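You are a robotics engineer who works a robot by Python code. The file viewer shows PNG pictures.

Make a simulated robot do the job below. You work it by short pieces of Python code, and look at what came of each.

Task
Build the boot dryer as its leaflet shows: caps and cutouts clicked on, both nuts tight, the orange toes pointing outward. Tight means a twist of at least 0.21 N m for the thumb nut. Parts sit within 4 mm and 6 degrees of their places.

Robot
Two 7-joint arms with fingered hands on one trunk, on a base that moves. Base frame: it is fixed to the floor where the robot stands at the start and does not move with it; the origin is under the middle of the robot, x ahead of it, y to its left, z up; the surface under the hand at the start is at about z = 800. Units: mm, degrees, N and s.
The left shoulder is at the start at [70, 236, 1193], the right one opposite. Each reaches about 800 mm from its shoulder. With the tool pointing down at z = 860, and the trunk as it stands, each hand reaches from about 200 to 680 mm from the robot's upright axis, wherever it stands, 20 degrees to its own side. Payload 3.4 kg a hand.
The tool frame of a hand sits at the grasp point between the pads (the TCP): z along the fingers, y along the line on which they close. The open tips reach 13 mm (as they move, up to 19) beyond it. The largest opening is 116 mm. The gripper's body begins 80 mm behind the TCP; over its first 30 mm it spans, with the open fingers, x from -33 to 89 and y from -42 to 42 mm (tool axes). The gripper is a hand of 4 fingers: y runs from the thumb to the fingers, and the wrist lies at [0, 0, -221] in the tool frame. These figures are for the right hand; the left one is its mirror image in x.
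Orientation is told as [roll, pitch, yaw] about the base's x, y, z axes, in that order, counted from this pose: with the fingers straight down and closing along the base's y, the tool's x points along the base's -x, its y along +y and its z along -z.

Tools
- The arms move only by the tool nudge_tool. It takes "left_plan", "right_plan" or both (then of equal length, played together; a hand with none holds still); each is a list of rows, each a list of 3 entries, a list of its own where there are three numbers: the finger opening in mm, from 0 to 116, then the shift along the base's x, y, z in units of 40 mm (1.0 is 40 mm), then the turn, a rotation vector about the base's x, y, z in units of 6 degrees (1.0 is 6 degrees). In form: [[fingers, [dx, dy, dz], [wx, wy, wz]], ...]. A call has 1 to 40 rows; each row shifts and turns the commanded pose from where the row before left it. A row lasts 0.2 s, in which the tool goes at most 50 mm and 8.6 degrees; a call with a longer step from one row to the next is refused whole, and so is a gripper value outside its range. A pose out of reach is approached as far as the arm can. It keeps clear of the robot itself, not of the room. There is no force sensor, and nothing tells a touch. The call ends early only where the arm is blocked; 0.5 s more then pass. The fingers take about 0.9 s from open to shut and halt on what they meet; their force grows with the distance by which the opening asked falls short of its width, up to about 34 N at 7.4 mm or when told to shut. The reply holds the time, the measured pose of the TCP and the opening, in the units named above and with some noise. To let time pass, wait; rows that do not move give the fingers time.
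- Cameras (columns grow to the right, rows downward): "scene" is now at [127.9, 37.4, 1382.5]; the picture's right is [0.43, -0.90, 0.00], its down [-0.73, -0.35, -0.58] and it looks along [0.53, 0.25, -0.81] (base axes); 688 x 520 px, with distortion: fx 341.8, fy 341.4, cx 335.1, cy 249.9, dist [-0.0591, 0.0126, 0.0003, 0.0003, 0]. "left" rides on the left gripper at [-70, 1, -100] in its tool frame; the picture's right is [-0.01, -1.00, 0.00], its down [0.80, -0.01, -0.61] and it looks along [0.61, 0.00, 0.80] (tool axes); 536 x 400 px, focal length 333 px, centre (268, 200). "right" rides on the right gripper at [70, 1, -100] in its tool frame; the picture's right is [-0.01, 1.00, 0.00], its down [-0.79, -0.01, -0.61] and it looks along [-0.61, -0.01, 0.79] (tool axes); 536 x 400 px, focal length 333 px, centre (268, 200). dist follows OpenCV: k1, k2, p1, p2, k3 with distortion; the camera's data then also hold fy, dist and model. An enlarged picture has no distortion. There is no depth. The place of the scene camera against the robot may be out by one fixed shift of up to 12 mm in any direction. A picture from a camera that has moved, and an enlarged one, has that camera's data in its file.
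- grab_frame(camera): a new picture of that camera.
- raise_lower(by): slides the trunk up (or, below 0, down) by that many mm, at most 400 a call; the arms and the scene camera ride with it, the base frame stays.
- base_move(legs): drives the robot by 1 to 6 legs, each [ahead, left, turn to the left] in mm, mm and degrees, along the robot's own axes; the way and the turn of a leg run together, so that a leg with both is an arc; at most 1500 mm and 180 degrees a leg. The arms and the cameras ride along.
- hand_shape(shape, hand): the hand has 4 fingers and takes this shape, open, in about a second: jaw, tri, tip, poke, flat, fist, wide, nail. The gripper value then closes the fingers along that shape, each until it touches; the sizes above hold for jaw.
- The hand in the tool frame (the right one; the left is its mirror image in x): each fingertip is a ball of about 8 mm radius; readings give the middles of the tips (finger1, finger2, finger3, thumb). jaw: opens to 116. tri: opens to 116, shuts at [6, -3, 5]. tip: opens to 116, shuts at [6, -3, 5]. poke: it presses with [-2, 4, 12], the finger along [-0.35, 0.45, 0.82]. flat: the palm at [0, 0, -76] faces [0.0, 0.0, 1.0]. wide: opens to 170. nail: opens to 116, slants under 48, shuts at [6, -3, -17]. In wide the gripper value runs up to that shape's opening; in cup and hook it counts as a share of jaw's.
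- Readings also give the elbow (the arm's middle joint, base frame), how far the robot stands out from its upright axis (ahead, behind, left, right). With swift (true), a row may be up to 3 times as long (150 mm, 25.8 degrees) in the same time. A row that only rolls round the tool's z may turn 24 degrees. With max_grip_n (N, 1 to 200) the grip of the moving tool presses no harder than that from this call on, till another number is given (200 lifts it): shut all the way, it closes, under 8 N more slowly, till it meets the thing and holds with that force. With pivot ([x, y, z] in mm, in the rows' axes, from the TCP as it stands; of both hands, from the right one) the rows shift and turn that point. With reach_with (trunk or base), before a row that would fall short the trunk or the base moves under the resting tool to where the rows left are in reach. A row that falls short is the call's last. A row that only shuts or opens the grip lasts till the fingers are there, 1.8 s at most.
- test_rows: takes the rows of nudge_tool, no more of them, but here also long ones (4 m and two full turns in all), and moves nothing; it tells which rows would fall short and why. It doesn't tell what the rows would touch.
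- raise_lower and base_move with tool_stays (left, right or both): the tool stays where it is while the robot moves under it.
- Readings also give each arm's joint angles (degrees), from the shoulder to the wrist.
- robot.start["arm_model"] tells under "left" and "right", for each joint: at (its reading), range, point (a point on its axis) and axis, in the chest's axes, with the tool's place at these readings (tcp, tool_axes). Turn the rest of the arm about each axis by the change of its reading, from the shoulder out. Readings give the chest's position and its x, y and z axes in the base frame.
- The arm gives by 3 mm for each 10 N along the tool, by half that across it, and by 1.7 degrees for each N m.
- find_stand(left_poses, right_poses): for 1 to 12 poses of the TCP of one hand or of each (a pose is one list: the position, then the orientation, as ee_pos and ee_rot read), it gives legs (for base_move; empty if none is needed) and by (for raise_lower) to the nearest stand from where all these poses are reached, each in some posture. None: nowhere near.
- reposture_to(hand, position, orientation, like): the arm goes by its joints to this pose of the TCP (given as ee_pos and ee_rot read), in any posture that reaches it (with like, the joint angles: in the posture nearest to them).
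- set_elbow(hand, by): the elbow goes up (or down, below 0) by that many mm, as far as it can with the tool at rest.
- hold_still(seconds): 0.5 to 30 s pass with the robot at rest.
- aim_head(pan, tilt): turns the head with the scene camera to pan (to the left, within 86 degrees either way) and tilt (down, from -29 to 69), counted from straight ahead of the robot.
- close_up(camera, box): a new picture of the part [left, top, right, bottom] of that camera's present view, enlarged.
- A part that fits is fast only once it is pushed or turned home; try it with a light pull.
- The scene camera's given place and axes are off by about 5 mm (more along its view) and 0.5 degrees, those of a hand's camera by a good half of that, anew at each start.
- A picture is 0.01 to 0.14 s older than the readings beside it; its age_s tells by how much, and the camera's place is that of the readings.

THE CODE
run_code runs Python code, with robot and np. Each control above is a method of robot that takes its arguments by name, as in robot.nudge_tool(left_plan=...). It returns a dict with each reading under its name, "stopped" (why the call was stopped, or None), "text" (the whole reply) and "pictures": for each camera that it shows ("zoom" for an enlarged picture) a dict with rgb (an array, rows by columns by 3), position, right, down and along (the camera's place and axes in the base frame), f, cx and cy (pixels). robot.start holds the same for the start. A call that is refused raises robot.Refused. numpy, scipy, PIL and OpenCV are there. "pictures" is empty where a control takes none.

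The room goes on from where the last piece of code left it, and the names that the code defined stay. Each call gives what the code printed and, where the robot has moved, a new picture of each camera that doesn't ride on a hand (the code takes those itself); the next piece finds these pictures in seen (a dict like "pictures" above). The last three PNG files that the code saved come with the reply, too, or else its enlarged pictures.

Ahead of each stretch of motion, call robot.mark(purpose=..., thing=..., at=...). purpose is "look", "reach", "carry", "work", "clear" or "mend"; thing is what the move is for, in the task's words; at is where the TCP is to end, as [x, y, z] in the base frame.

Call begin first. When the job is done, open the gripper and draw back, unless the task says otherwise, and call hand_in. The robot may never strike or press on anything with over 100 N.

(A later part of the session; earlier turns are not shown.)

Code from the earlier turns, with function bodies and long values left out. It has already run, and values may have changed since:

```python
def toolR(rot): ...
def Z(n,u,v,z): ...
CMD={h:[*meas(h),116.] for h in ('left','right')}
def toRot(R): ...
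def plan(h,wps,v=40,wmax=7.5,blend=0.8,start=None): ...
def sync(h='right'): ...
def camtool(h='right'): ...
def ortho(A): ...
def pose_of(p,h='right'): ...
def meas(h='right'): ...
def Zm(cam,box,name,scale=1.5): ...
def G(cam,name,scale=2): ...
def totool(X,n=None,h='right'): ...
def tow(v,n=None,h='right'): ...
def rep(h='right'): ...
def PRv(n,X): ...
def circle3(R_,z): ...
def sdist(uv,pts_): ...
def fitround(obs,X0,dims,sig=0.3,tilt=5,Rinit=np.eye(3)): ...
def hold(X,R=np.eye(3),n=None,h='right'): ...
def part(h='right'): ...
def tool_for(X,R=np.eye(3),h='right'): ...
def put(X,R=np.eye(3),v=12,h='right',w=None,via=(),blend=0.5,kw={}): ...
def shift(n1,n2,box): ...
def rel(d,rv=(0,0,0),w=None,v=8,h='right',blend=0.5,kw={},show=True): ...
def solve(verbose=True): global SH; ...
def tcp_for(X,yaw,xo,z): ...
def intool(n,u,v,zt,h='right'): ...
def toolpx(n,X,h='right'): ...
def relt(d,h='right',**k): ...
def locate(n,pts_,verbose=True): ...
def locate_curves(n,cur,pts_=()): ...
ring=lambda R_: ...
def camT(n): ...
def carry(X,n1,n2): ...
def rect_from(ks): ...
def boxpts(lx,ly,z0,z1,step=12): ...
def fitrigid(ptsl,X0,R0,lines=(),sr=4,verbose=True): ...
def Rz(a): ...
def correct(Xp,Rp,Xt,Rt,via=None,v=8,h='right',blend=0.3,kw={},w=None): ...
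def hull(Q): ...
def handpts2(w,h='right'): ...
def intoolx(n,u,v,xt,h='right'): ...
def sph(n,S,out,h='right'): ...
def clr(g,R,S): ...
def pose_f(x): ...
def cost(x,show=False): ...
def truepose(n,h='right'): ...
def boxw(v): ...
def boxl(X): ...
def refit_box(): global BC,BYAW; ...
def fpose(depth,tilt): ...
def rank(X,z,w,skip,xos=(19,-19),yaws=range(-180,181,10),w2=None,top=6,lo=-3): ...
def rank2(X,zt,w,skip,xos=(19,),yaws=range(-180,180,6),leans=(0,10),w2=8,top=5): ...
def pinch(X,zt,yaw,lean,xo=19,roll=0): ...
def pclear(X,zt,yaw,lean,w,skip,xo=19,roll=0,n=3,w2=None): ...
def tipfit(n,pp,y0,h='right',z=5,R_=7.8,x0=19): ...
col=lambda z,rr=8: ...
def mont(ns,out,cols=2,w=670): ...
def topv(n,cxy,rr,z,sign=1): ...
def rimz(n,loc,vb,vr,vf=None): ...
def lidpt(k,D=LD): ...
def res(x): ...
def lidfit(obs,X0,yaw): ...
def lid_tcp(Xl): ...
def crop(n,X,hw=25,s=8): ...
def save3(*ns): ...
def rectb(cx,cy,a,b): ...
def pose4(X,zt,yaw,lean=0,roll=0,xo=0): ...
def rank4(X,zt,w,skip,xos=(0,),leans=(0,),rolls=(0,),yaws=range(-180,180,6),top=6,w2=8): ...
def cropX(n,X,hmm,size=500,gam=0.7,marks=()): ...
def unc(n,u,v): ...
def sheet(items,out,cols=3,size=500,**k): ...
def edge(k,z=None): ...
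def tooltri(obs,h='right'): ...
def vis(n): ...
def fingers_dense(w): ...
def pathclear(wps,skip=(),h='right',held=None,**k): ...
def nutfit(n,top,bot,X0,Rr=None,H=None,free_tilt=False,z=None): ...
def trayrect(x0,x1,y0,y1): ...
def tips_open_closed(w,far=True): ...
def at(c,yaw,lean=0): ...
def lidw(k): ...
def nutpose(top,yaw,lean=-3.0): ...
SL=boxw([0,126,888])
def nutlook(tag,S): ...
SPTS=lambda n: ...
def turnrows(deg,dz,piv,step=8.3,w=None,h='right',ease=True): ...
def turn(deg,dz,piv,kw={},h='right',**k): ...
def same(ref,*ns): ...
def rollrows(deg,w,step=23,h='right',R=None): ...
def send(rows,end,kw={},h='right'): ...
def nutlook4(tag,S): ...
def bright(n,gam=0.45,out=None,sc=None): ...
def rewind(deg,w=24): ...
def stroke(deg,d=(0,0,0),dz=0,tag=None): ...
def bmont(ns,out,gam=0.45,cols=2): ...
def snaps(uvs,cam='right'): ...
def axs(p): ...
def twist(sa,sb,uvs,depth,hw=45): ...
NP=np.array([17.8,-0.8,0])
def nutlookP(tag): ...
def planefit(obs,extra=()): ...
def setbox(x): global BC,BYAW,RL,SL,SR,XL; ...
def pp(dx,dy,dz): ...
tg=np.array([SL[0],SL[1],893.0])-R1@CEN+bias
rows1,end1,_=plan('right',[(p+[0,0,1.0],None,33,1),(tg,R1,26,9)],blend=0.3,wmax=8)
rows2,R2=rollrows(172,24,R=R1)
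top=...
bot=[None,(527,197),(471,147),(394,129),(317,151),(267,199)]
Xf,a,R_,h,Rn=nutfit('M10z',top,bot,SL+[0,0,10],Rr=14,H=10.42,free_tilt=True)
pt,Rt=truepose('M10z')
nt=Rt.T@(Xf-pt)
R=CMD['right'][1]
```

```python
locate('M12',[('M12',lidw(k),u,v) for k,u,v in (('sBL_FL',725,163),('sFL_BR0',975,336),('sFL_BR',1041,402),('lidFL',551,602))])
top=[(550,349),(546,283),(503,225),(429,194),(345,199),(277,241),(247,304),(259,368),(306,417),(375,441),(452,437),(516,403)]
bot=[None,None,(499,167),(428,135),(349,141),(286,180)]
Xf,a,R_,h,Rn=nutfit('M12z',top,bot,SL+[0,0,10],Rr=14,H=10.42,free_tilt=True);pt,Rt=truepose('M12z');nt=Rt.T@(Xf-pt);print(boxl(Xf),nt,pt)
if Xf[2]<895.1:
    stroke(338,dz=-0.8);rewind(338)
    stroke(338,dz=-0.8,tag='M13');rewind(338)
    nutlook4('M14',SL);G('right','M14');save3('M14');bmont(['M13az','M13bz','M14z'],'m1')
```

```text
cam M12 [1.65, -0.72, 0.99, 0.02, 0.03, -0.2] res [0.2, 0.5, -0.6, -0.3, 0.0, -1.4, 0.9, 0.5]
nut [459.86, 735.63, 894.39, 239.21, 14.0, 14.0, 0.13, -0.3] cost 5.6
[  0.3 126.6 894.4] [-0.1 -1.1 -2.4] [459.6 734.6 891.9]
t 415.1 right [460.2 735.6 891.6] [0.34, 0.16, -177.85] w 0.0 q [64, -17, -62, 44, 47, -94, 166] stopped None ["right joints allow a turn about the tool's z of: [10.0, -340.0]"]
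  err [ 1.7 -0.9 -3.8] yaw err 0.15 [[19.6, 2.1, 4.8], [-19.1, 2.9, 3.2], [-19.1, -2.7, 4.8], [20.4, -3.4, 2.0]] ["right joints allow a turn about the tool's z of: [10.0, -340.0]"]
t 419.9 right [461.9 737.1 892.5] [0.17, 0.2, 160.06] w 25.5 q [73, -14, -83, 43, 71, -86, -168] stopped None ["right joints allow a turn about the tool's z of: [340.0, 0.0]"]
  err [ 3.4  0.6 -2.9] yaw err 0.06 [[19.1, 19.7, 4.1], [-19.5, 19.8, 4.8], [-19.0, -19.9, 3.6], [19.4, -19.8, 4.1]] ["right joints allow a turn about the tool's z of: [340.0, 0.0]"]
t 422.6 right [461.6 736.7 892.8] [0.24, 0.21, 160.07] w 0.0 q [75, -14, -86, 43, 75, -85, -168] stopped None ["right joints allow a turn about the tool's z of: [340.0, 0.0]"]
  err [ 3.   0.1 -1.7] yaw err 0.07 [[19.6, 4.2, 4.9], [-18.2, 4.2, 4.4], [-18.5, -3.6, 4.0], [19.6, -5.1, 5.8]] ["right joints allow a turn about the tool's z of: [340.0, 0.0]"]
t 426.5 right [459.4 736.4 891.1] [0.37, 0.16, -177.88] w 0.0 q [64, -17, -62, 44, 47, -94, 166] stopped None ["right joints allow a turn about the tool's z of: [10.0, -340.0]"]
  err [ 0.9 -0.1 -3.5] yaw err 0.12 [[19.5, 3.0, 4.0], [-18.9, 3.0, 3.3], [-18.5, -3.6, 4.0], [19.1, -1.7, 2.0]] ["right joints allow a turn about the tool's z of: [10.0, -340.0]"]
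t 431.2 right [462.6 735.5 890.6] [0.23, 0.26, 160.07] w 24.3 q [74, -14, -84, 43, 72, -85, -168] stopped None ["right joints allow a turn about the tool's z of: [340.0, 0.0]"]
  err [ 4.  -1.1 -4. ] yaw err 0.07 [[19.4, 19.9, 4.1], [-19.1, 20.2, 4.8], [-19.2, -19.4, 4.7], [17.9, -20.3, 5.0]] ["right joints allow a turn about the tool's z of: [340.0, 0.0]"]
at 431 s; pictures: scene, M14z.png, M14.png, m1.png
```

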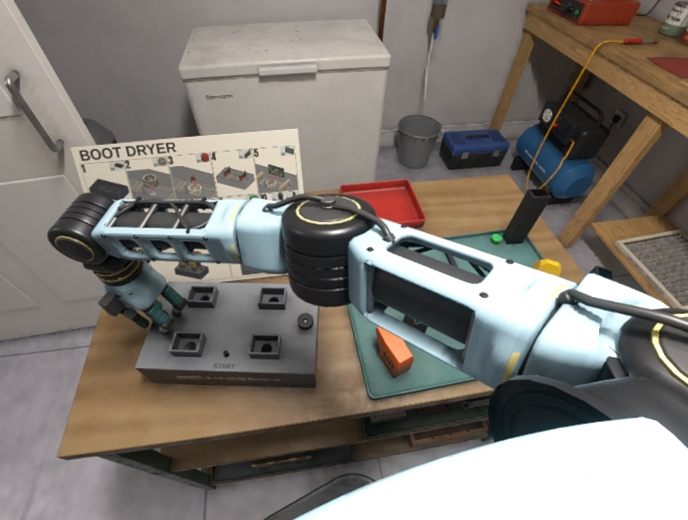

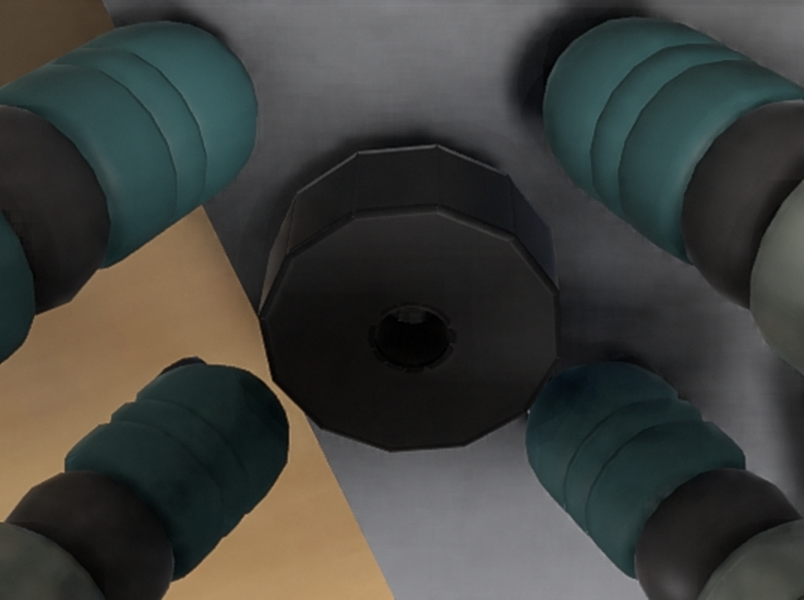

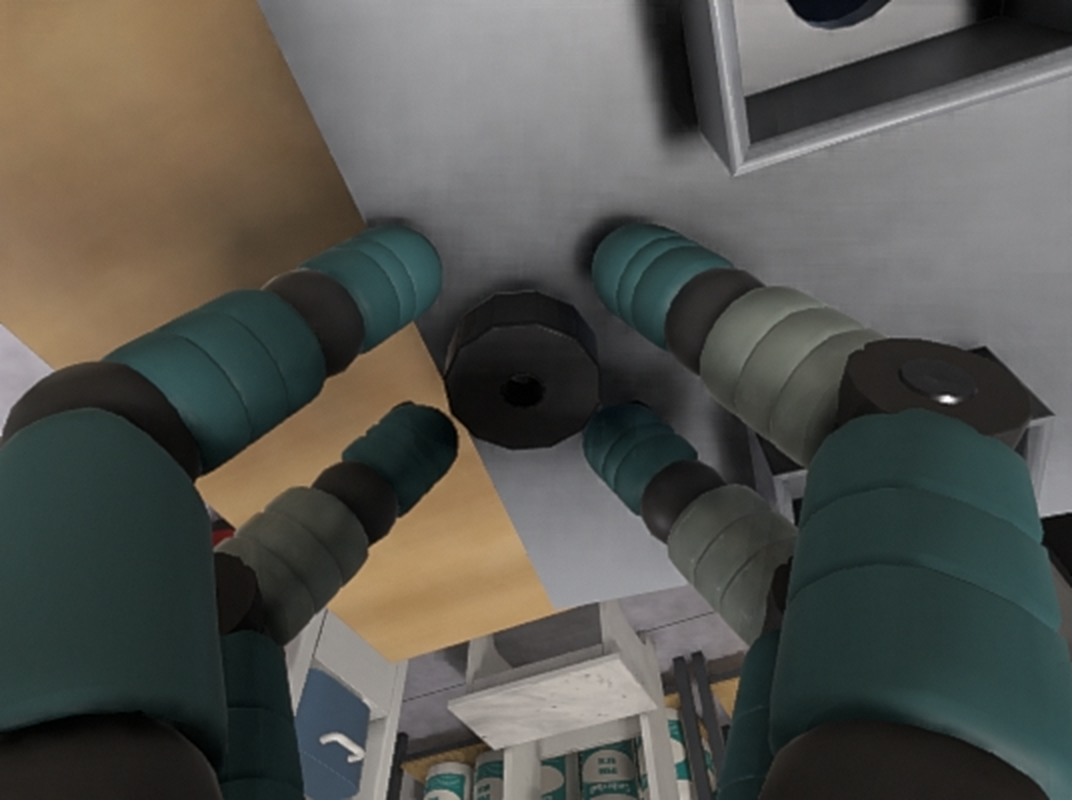

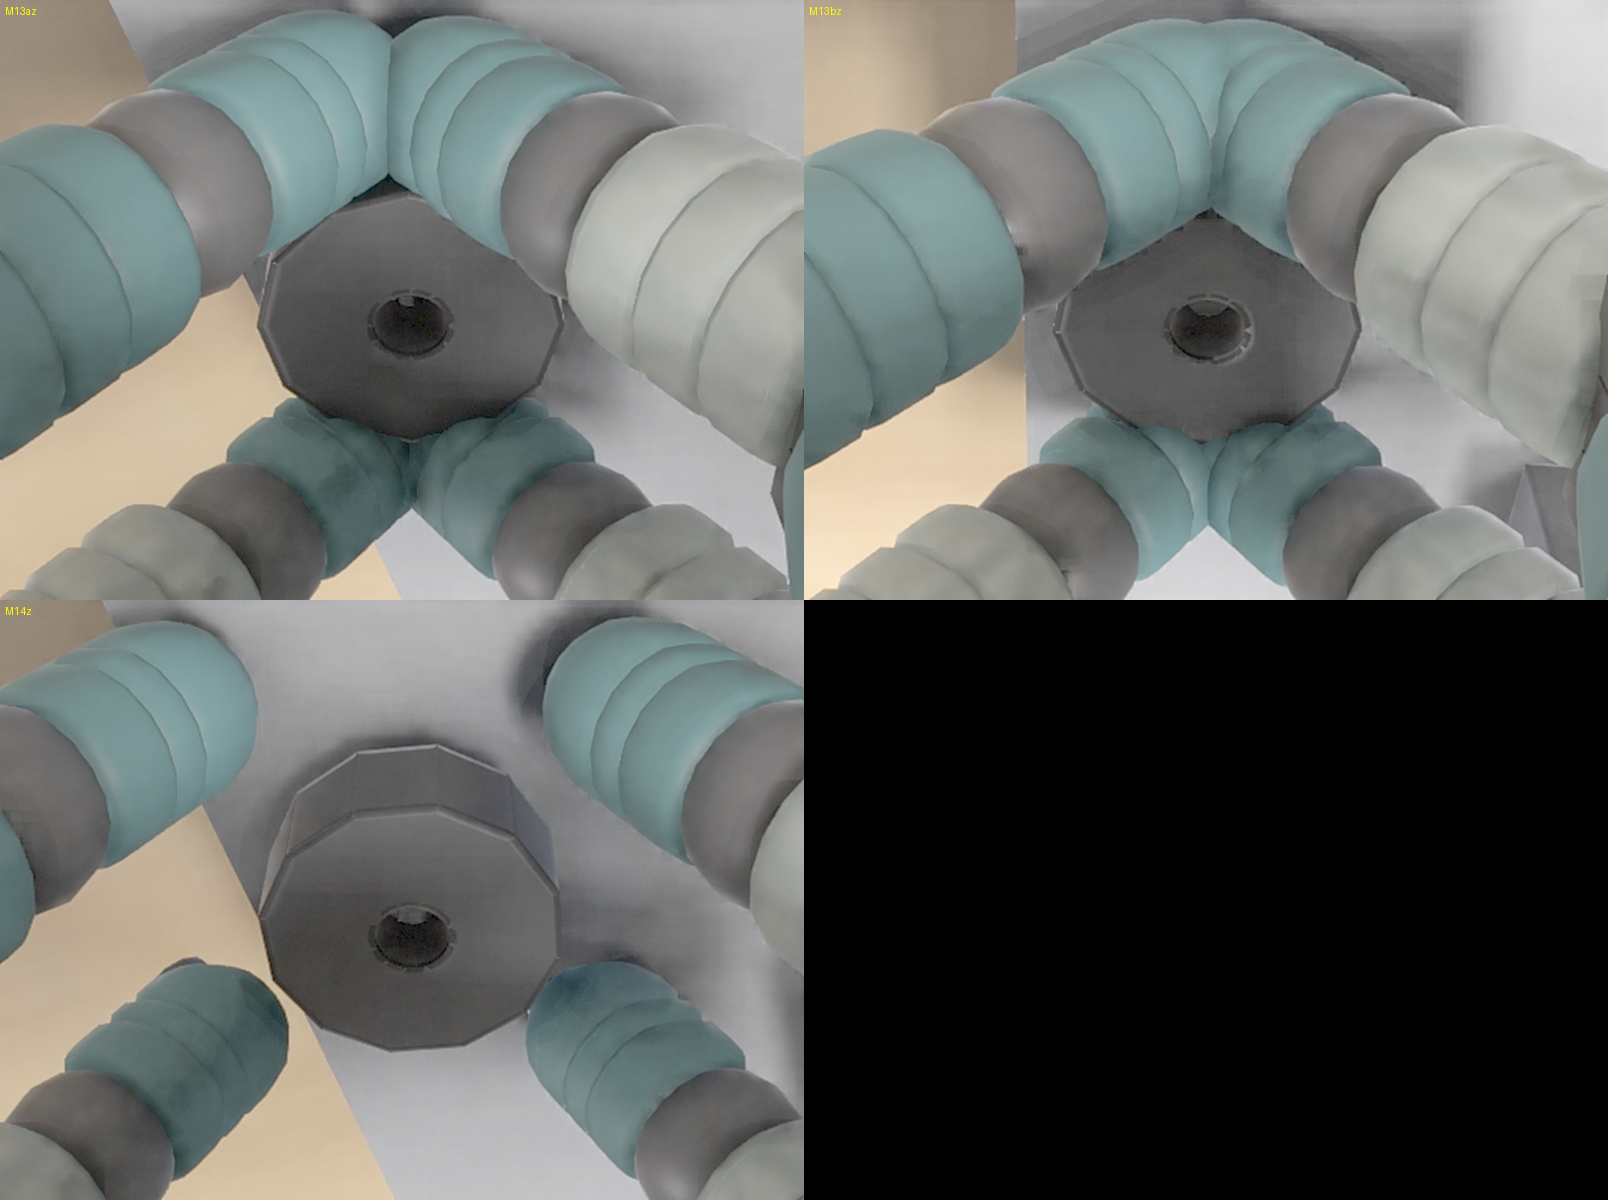

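```python
stroke(338,dz=-0.3,tag='M15')
bmont(['M15az','M15bz'],'m1')
```

```text
t 433.9 right [461.6 737.5 891.1] [0.19, 0.29, 160.18] w 0.1 q [74, -14, -84, 43, 72, -86, -168] stopped None ["right joints allow a turn about the tool's z of: [340.0, 0.0]"]
  err [ 3.   0.9 -3.1] yaw err 0.18 [[18.6, 3.8, 4.0], [-19.2, 4.7, 3.5], [-18.8, -3.1, 3.7], [18.1, -7.1, 5.4]] ["right joints allow a turn about the tool's z of: [340.0, 0.0]"]
t 437.8 right [460.2 735.9 890. ] [0.47, 0.09, -177.87] w 0.1 q [63, -17, -61, 43, 45, -94, 165] stopped None ["right joints allow a turn about the tool's z of: [10.0, -340.0]"]
  err [ 1.7 -0.6 -4.3] yaw err 0.13 [[19.1, 3.4, 3.5], [-18.6, 1.6, 3.3], [-18.9, -3.0, 5.5], [18.7, -2.8, 1.7]] ["right joints allow a turn about the tool's z of: [10.0, -340.0]"]
at 438 s; pictures: scene, M15az.png, M15bz.png, m1.png
```

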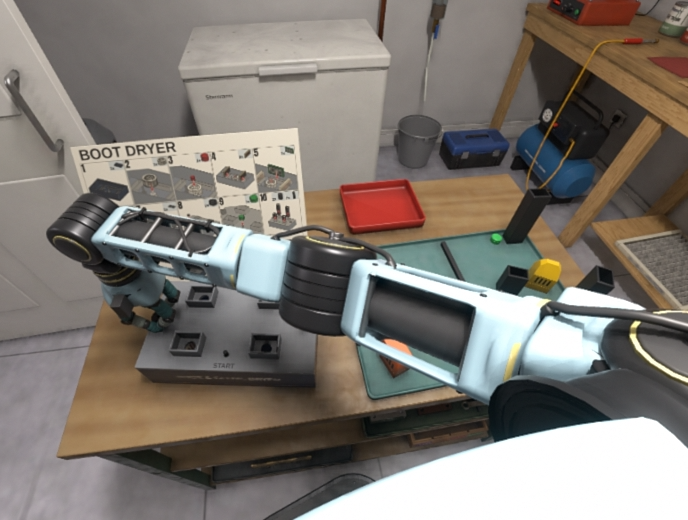

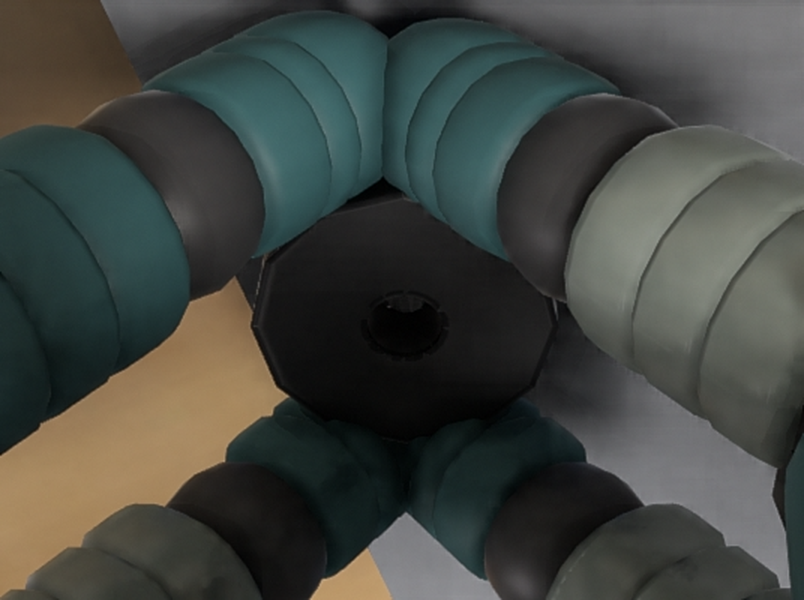

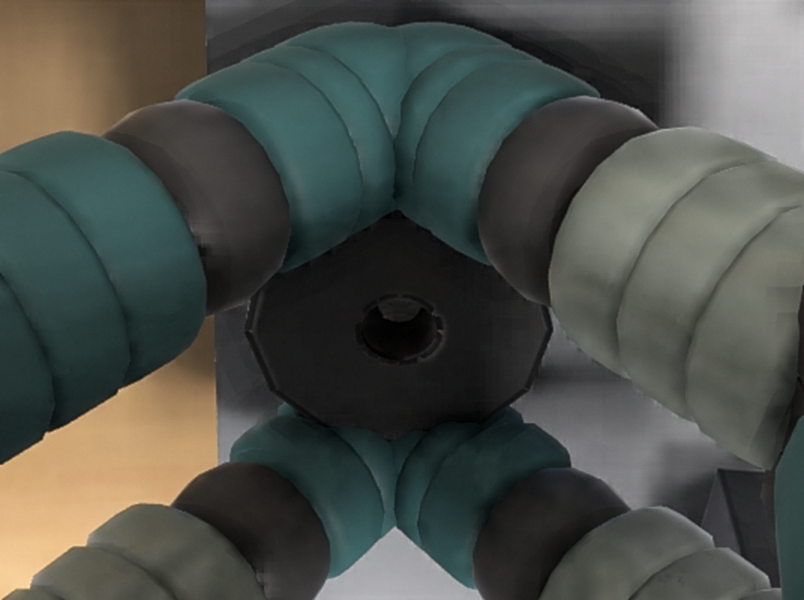

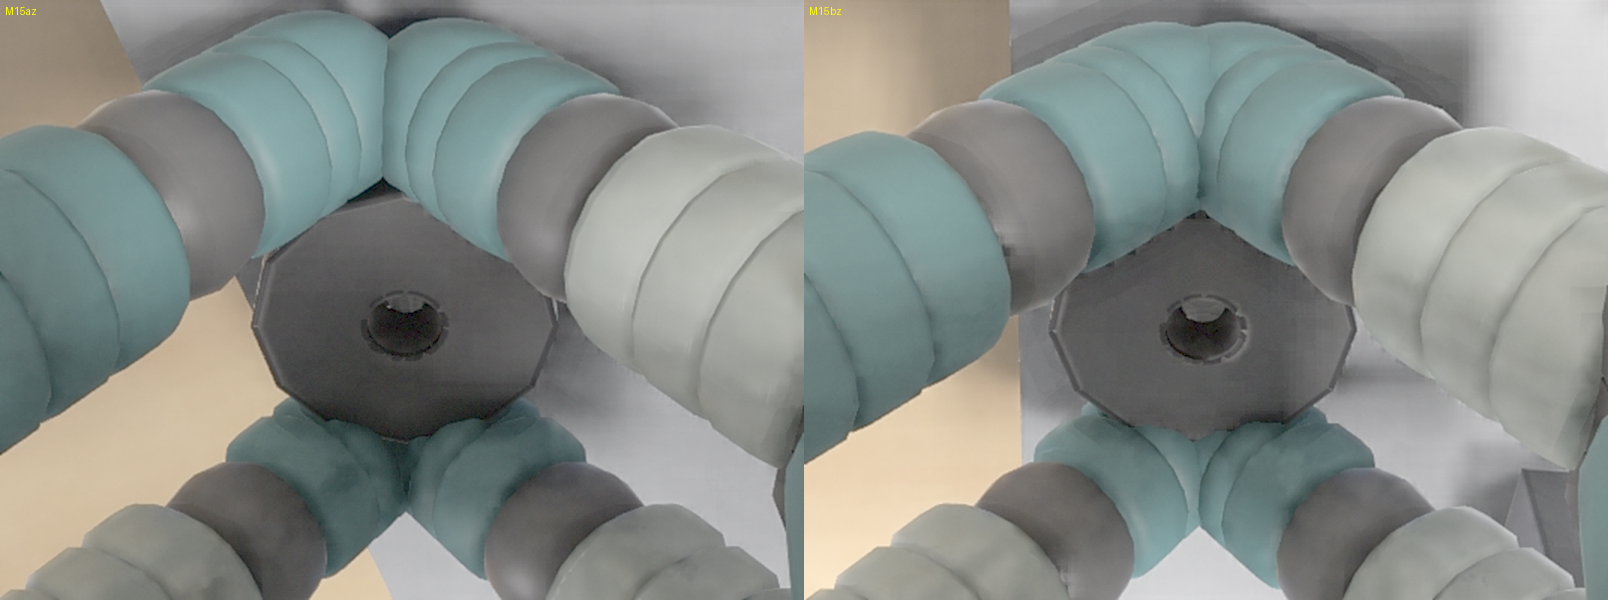

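```python
rewind(338)
stroke(115,dz=-0.2,tag='M16')
bmont(['M16az','M16bz'],'m1')
```

```text
t 442.5 right [462.  735.1 891.7] [0.25, 0.28, 160.09] w 23.3 q [75, -14, -86, 44, 75, -84, -168] stopped None ["right joints allow a turn about the tool's z of: [340.0, 0.0]"]
  err [ 3.4 -1.4 -2.6] yaw err 0.09 [[18.8, 19.7, 5.9], [-18.7, 19.8, 5.1], [-19.3, -19.4, 5.0], [17.8, -20.1, 5.3]] ["right joints allow a turn about the tool's z of: [340.0, 0.0]"]
t 444.0 right [460.1 735.5 888.9] [0.37, 0.19, 160.02] w 7.6 q [75, -14, -86, 44, 75, -84, -168] stopped None ["right joints allow a turn about the tool's z of: [340.0, 0.0]"]
  err [ 1.5 -1.  -5.2] yaw err 0.02 [[18.9, -0.4, 1.7], [-19.6, 5.0, -0.3], [-19.1, -0.3, 2.3], [18.9, -7.2, 0.8]] ["right joints allow a turn about the tool's z of: [340.0, 0.0]"]
t 445.9 right [460.8 735.2 890.8] [-0.1, 0.45, 45.07] w 0.2 q [71, -14, -79, 42, 67, -87, -54] stopped None ["right joints allow a turn about the tool's z of: [230.0, -120.0]"]
  err [ 2.3 -1.4 -3.3] yaw err 0.07 [[19.0, 2.4, 3.9], [-18.6, 4.9, 4.7], [-19.1, 0.8, 3.1], [18.8, -3.8, 3.1]] ["right joints allow a turn about the tool's z of: [230.0, -120.0]"]
at 446 s; pictures: scene, M16az.png, M16bz.png, m1.png
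```

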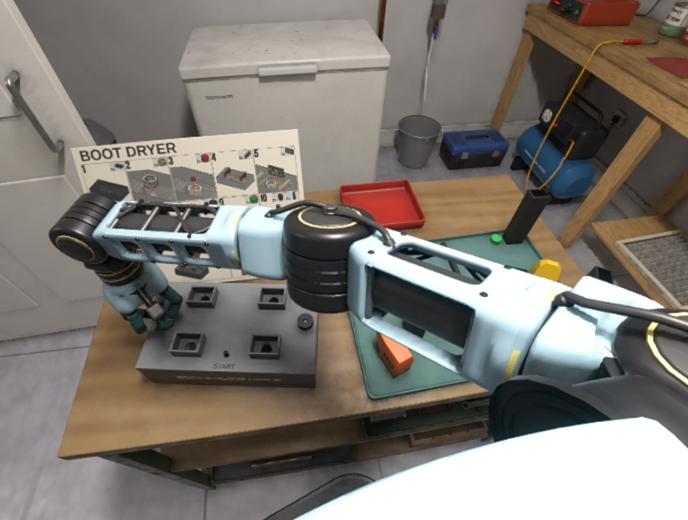

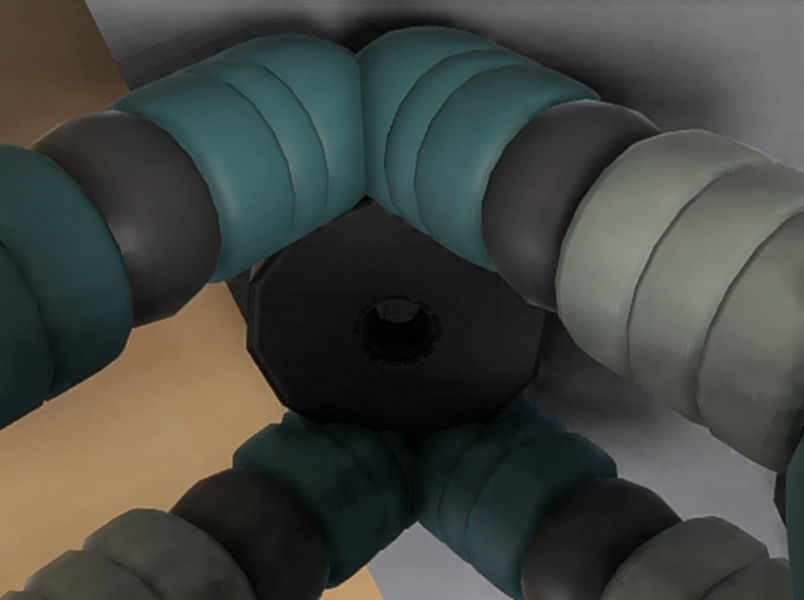

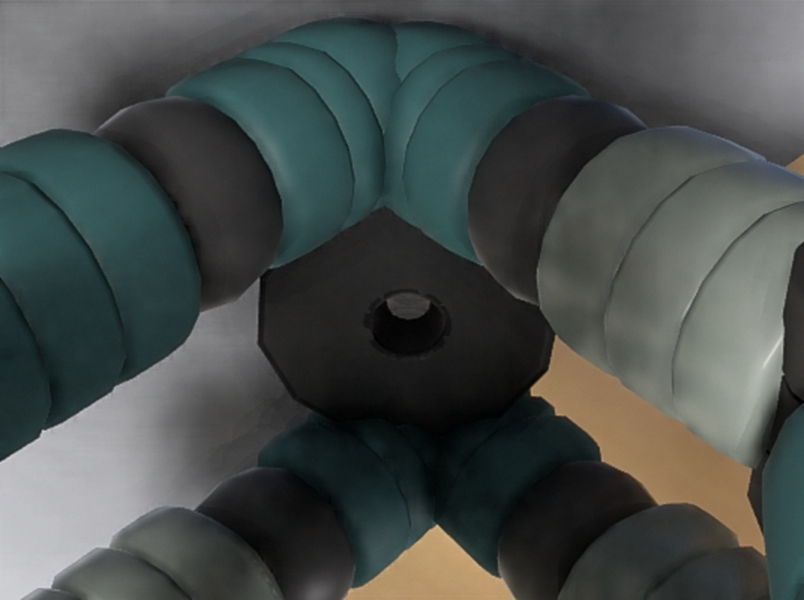

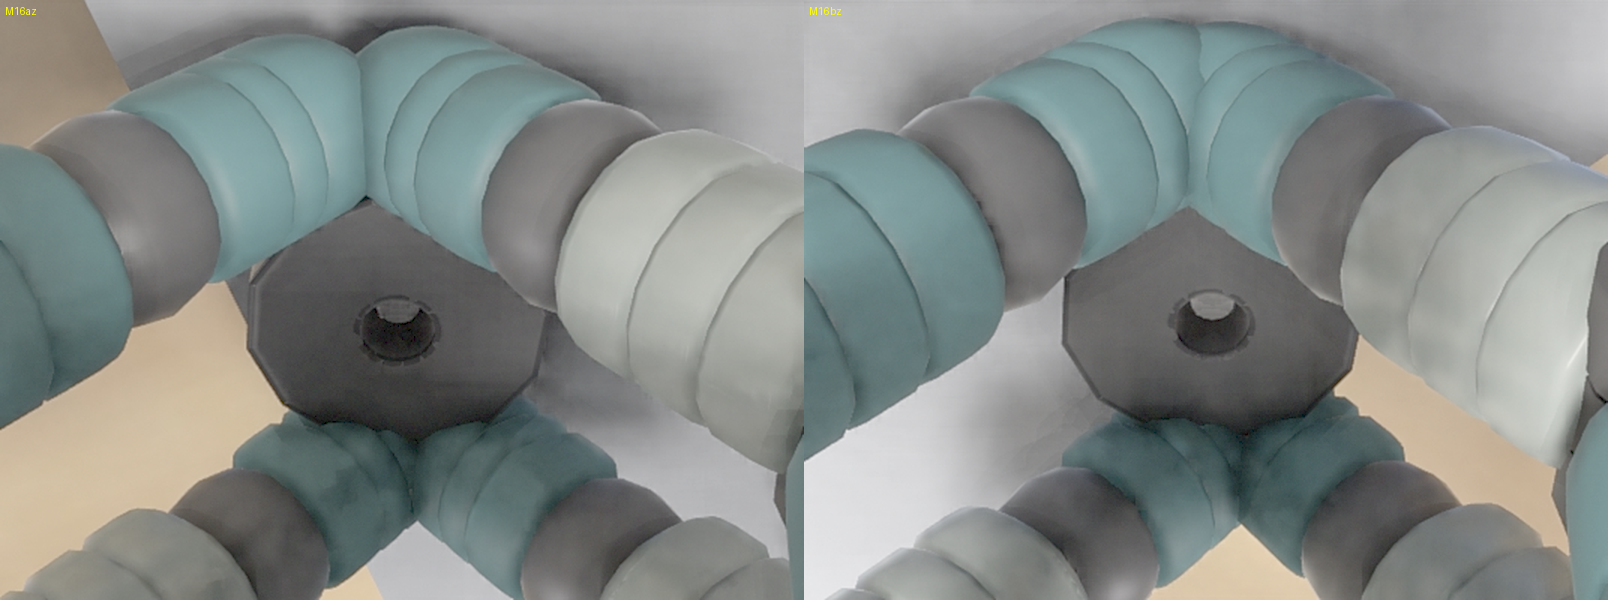

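```python
p,R,_=CMD['right'];rr,R2=rollrows(-70,0,step=18);send(rr,[p,R2,0])
nutlook4('M17',SL);bmont(['M16bz','M17z'],'m1')
```

```text
t 448.0 right [461.5 736.5 890.9] [-0.19, 0.54, -24.85] w 0.2 q [70, -14, -75, 44, 62, -89, 15] stopped None ["right joints allow a turn about the tool's z of: [160.0, -190.0]"]
  err [ 3.  -0.  -3.2] yaw err 0.15 [[19.8, 1.0, 3.8], [-18.5, 7.4, 4.9], [-19.5, 3.5, 1.2], [18.4, -4.0, 2.5]] ["right joints allow a turn about the tool's z of: [160.0, -190.0]"]
at 448 s; pictures: scene, M17z.png, m1.png
```

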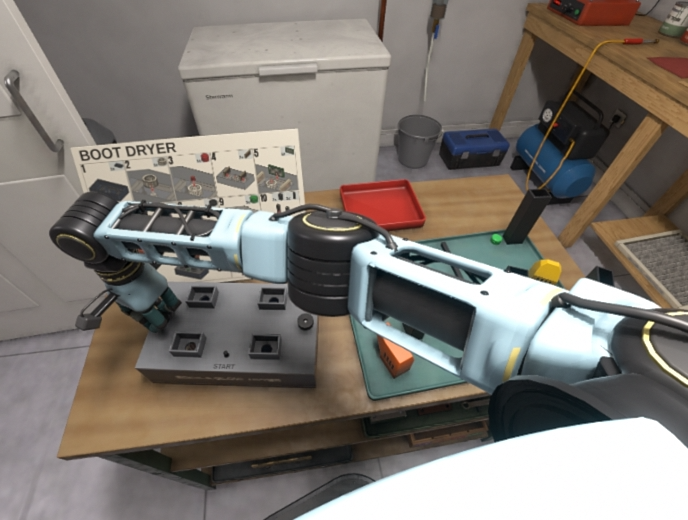

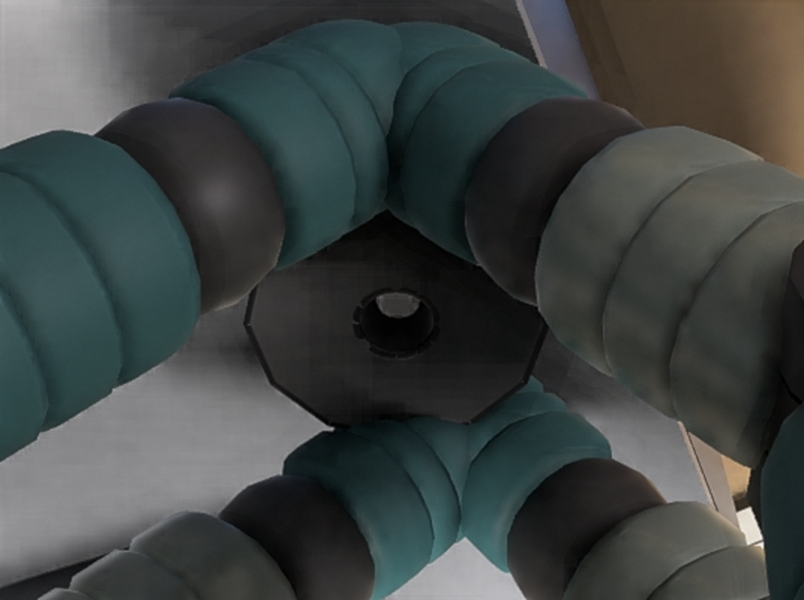

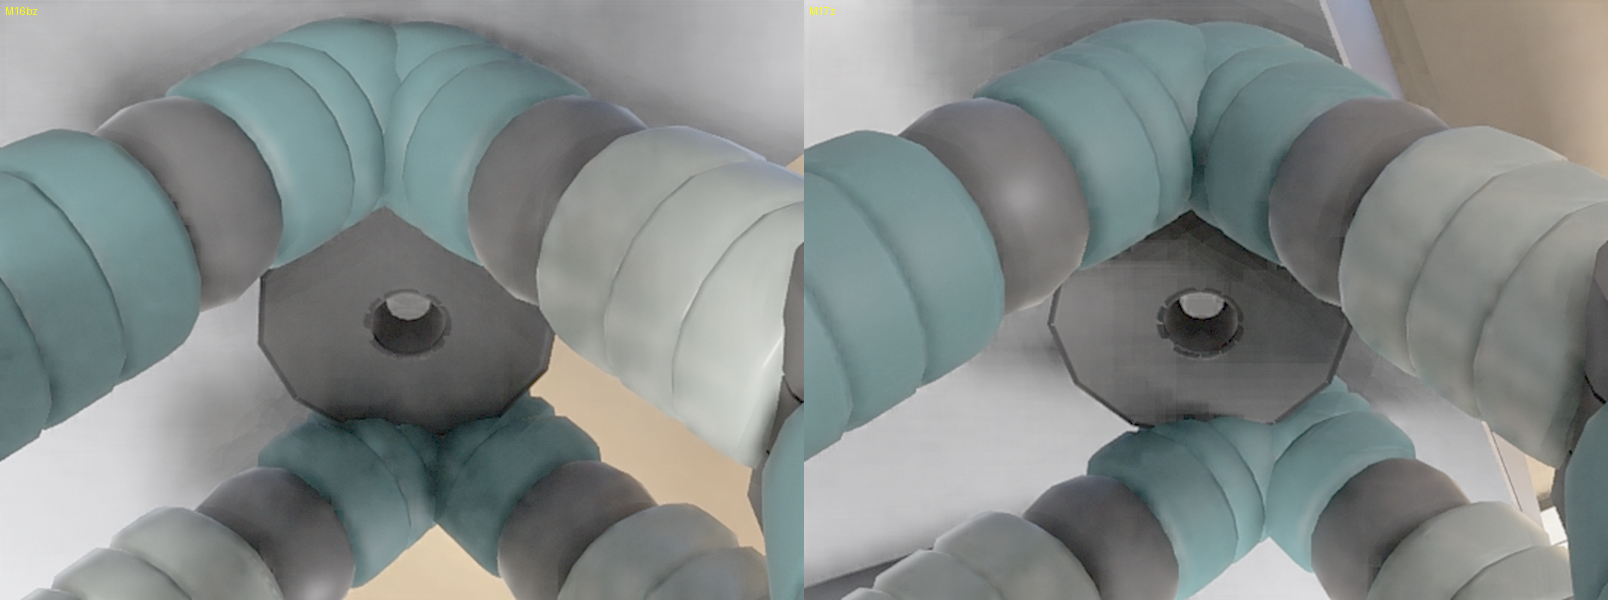

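```python
Xf,a,R_,h,Rn=nutfit('M17z',[(546,320),None,None,None,None,None,(245,324),(270,383),(334,428),None,(470,421),(529,379)],[],SL+[0,0,3],Rr=14,H=10.42,z=892)
flat=(a+15)%30;yaw0=flat+30*round((52-flat)/30);print(a%30,yaw0)
p,R,_=CMD['right'];bias=np.array([-1.2,1.6,3.6])
rows1,R1=rollrows(yaw0-16-toRot(R)[2],26)
R2=toolR([0,0,yaw0]);tg=np.array([SL[0],SL[1],890.6])-R2@NP+bias
rows2,end,_=plan('right',[(p,toolR([0,0,yaw0-10]),36,8),(tg,R2,36,8)],start=[p,R1,26],blend=0.3,wmax=8)
sv=CMD['right'];CMD['right']=end;rows3,_,_=turnrows(-45,0,NP);CMD['right']=sv
print(tg-p,robot.test_rows(right_plan=[[26.,[0,0,0],[0,0,0]]]+rows1+rows2+rows3)['text'][:200])
```

```text
nut [461.35, 734.87, 892.0, 426.21, 14.0, 14.0, 0.0, 0.0] cost 8.4
6.21077603937897 51.21077603937897
[10.4 14.5  0.1] every row is in reach
right fingertips at the last pose, as now bent (base frame): [[459.0, 739.0, 887.0], [496.0, 749.0, 885.0], [496.0, 745.0, 889.0], [459.0, 734.0, 889.0]]
at 448 s; pictures: scene
```

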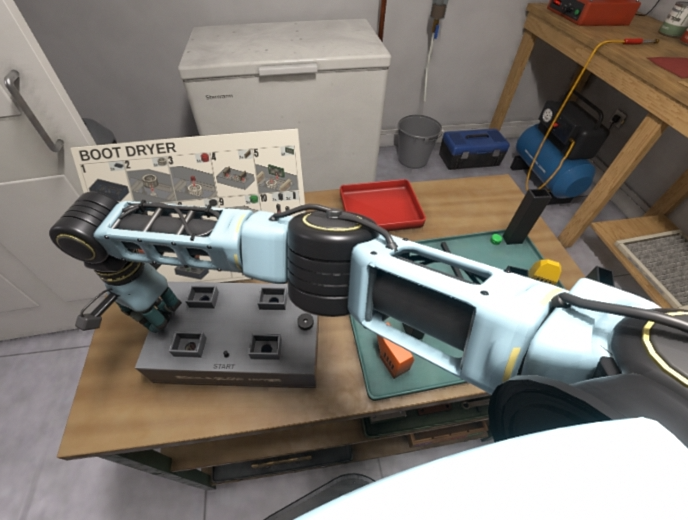

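```python
send([[26.,[0,0,0],[0,0,0]]]+rows1+rows2,end)
nutlookP('M18');G('right','M18');bright('M18z')
```

```text
t 451.9 right [468.9 750.5 891.8] [0.3, 0.3, 50.19] w 35.9 q [74, -22, -80, 28, 69, -84, -66] stopped None ["right joints allow a turn about the tool's z of: [80.0, -100.0]"]
  err [-0.  -0.5 -2.4] yaw err -1.02 [[18.8, 25.1, 5.2], [-18.7, 25.4, 5.6], [-19.3, -25.7, 5.3], [18.0, -26.2, 3.7]] ["right joints allow a turn about the tool's z of: [80.0, -100.0]"]
at 452 s; pictures: scene, M18.png, M18z.png
```

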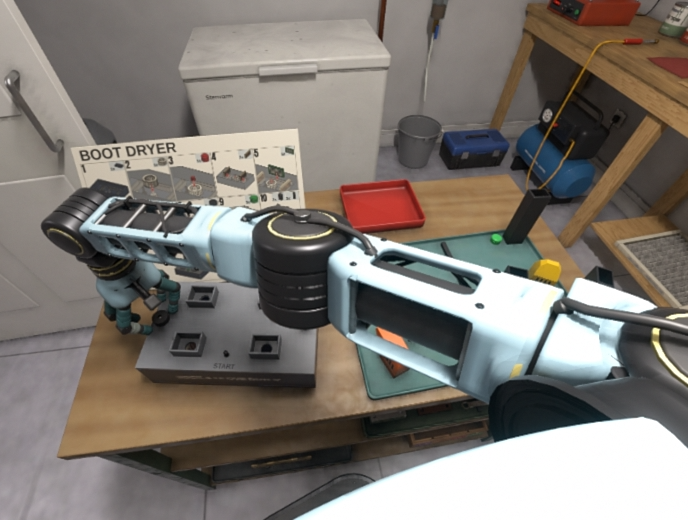

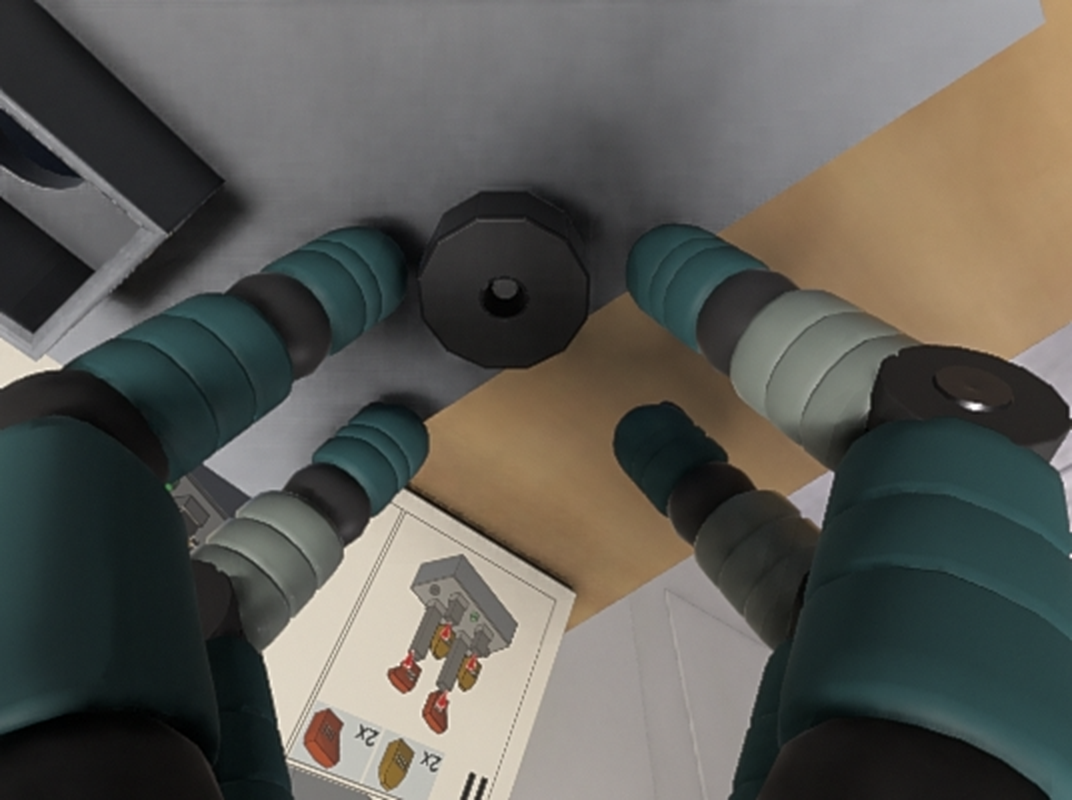

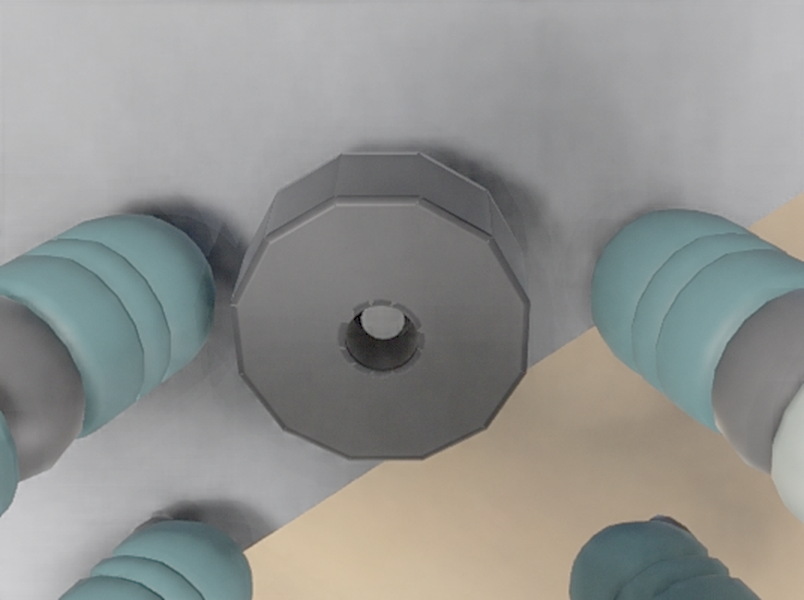

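```python
locate('M18',[('M18',lidw(k),u,v) for k,u,v in (('sFL_BL',168,232),('sFL_BL0',224,182),('sFL_BR',36,360),('lidFL',1045,22))][:2]+[('M18',lidw('lidFL'),1045,22)]) if False else None
top=[(527,372),(530,302),(493,238),(419,196),(334,196),(264,237),(232,305),(240,373),(284,429),(350,459),(422,460),(486,429)]
bot=[None,None,(489,190),(419,153),(341,153),(276,191)]
Xf,a,R_,h,Rn=nutfit('M18z',top,bot,SL+[0,0,3],Rr=14,H=10.42,free_tilt=True);pt,Rt=truepose('M18z');nt=Rt.T@(Xf-pt);print(nt,a%30)
print(tipfit('M18z',[(215,295),(206,255),(205,338),(170,220)],-26),tipfit('M18z',[(591,290),(601,250),(601,337),(637,216)],26))
e=[Z('M18',*uv,875.5) for uv in ((720,231),(1045,22))];print('lid edge',np.degrees(np.arctan2(*(e[0]-e[1])[[1,0]])))
```

```text
nut [460.41, 735.95, 894.08, 125.14, 14.0, 14.0, -0.23, 0.43] cost 4.1
[16.6 -2.8 -2.2] 5.136542900289086
(array([ 17.8, -26.9]), array([-0.1,  0.1,  0.1,  0. ])) (array([17.7, 24.9]), array([-0.1,  0. ,  0.1,  0.1]))
lid edge -2.949212529536572
at 452 s; pictures: none, as the robot has not moved
```

```python
p,R,_=CMD['right'];d=R@[-1.8,-1.8,0]+[0,0,1.0]
robot.mark(purpose='work',thing='second thumb nut',at=turnrows(-35,0,[18.2,-1,0])[1][0].tolist())
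send([[30.,[float(x) for x in d/40],[0,0,0]],[0.,[0,0,0],[0,0,0]],[0.,[0,0,0],[0,0,0]],[0.,[0,0,0],[0,0,0]]],[p+d,R,0],kw={'max_grip_n':200})
nutlookP('M19')
turn(-35,0,[18.2,-1,0],step=7)
nutlookP('M20');G('right','M20');bmont(['M19z','M20z'],'m1')
```

```text
t 453.8 right [472.8 749.8 892.2] [0.16, 0.52, 50.13] w 18.7 q [76, -23, -85, 24, 75, -83, -67] stopped None ["right joints allow a turn about the tool's z of: [0.0, -100.0]"]
  err [ 1.3 -1.5 -3. ] yaw err -1.08 [[18.9, 22.8, 4.6], [-19.0, 9.1, 4.8], [-19.0, -6.9, 4.7], [17.1, -21.0, 4.8]] ["right joints allow a turn about the tool's z of: [0.0, -100.0]"]
t 456.0 right [479.7 741.1 891. ] [0.18, 0.37, 15.83] w 15.2 q [74, -18, -82, 32, 72, -84, -30] stopped None ["right joints allow a turn about the tool's z of: [200.0, -140.0]"]
  err [ 1.7 -1.4 -4.2] yaw err -0.38 [[19.5, 19.0, 4.3], [-18.8, 5.7, 4.0], [-19.5, -3.0, 3.7], [16.9, -16.9, 2.7]]
at 456 s; pictures: scene, M20z.png, M20.png, m1.png
```

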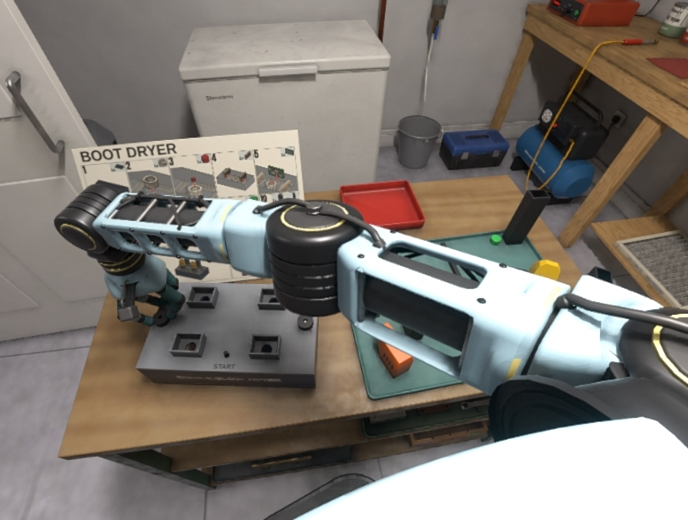

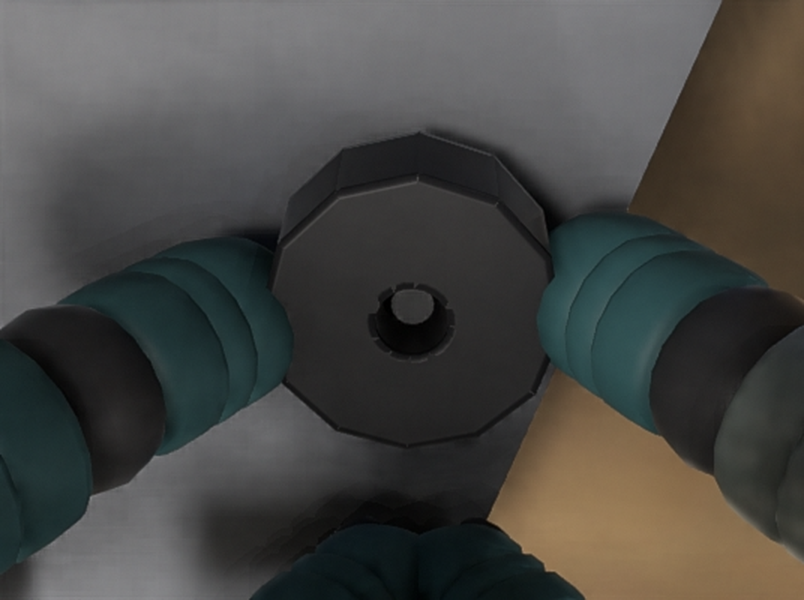

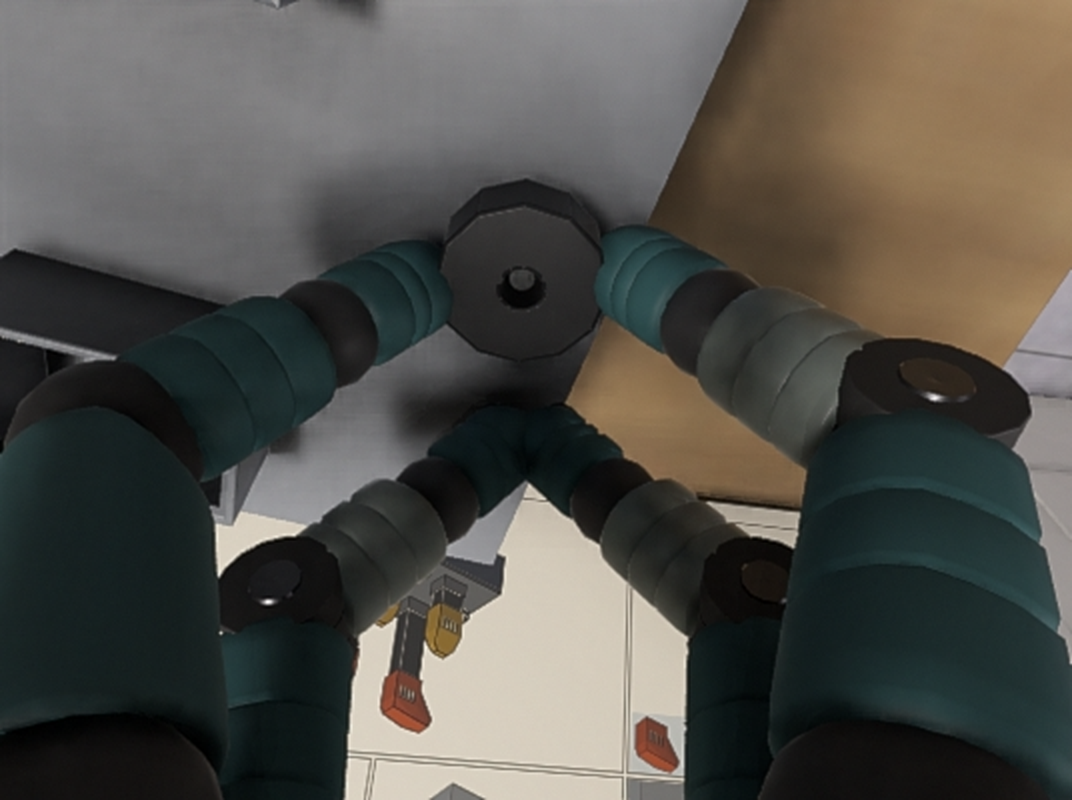

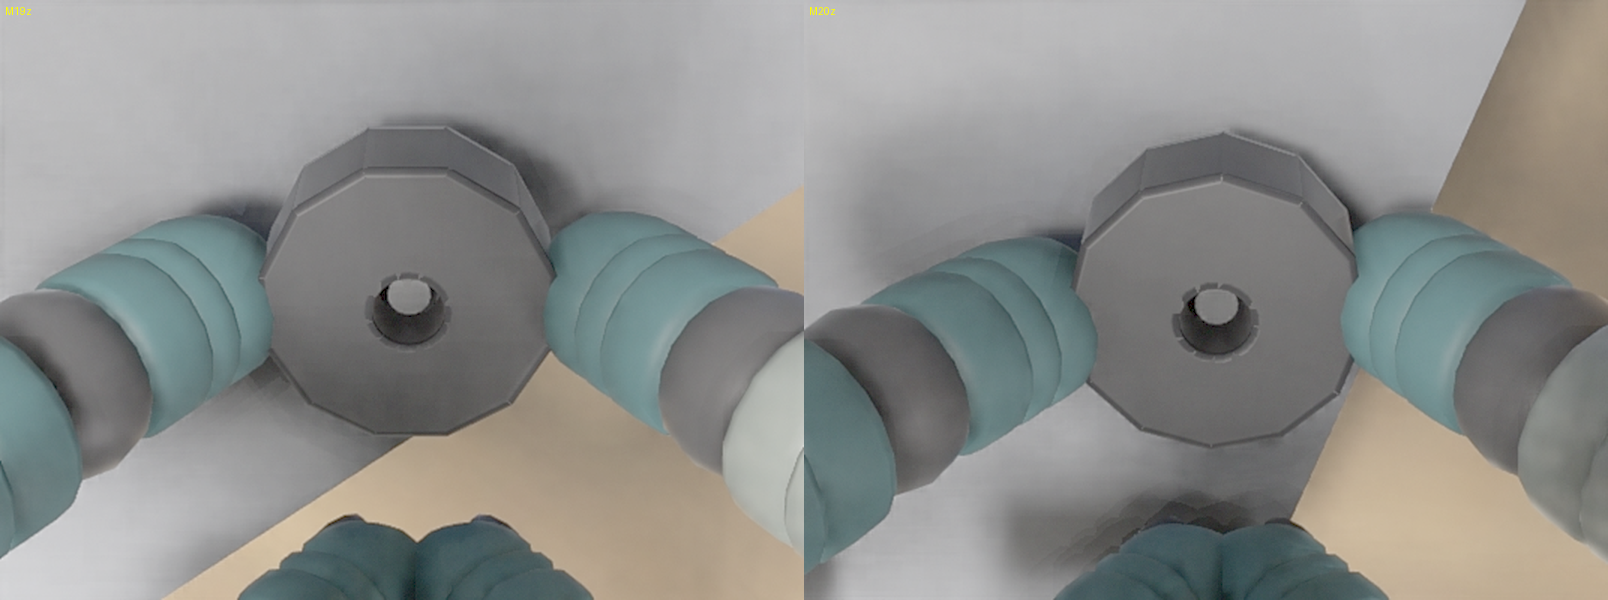

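```python
top=[None,None,(498,203),(418,178),(338,194),(280,243),None,(283,384),(337,430),(407,446),(479,434),(535,392)]
bot=[None,(543,209),(494,154),(420,133),(343,149),(288,200)]
Xf,a,R_,h,Rn=nutfit('M20z',top,bot,Xf,Rr=14,H=10.42,free_tilt=True);pt,Rt=truepose('M20z');print(Rt.T@(Xf-pt),a%30)
turn(-6,0,[18.2,-1,0],step=3,ease=False)
nutlookP('M21');G('right','M21')
```

```text
nut [462.85, 736.4, 892.07, 462.69, 14.0, 14.0, -0.78, 1.62] cost 6.7
[17.5  0.  -0.9] 12.686751530003107
t 457.0 right [479.2 739.5 890.9] [0.2, 0.73, 10.2] w 15.0 q [74, -17, -82, 34, 71, -84, -25] stopped None ["right joints allow a turn about the tool's z of: [190.0, -150.0]"]
  err [ 0.6 -1.2 -4.3] yaw err -0.01 [[19.5, 19.0, 4.3], [-18.8, 5.7, 4.0], [-19.5, -3.0, 3.7], [16.9, -16.9, 2.7]]
at 457 s; pictures: scene, M21z.png, M21.png
```

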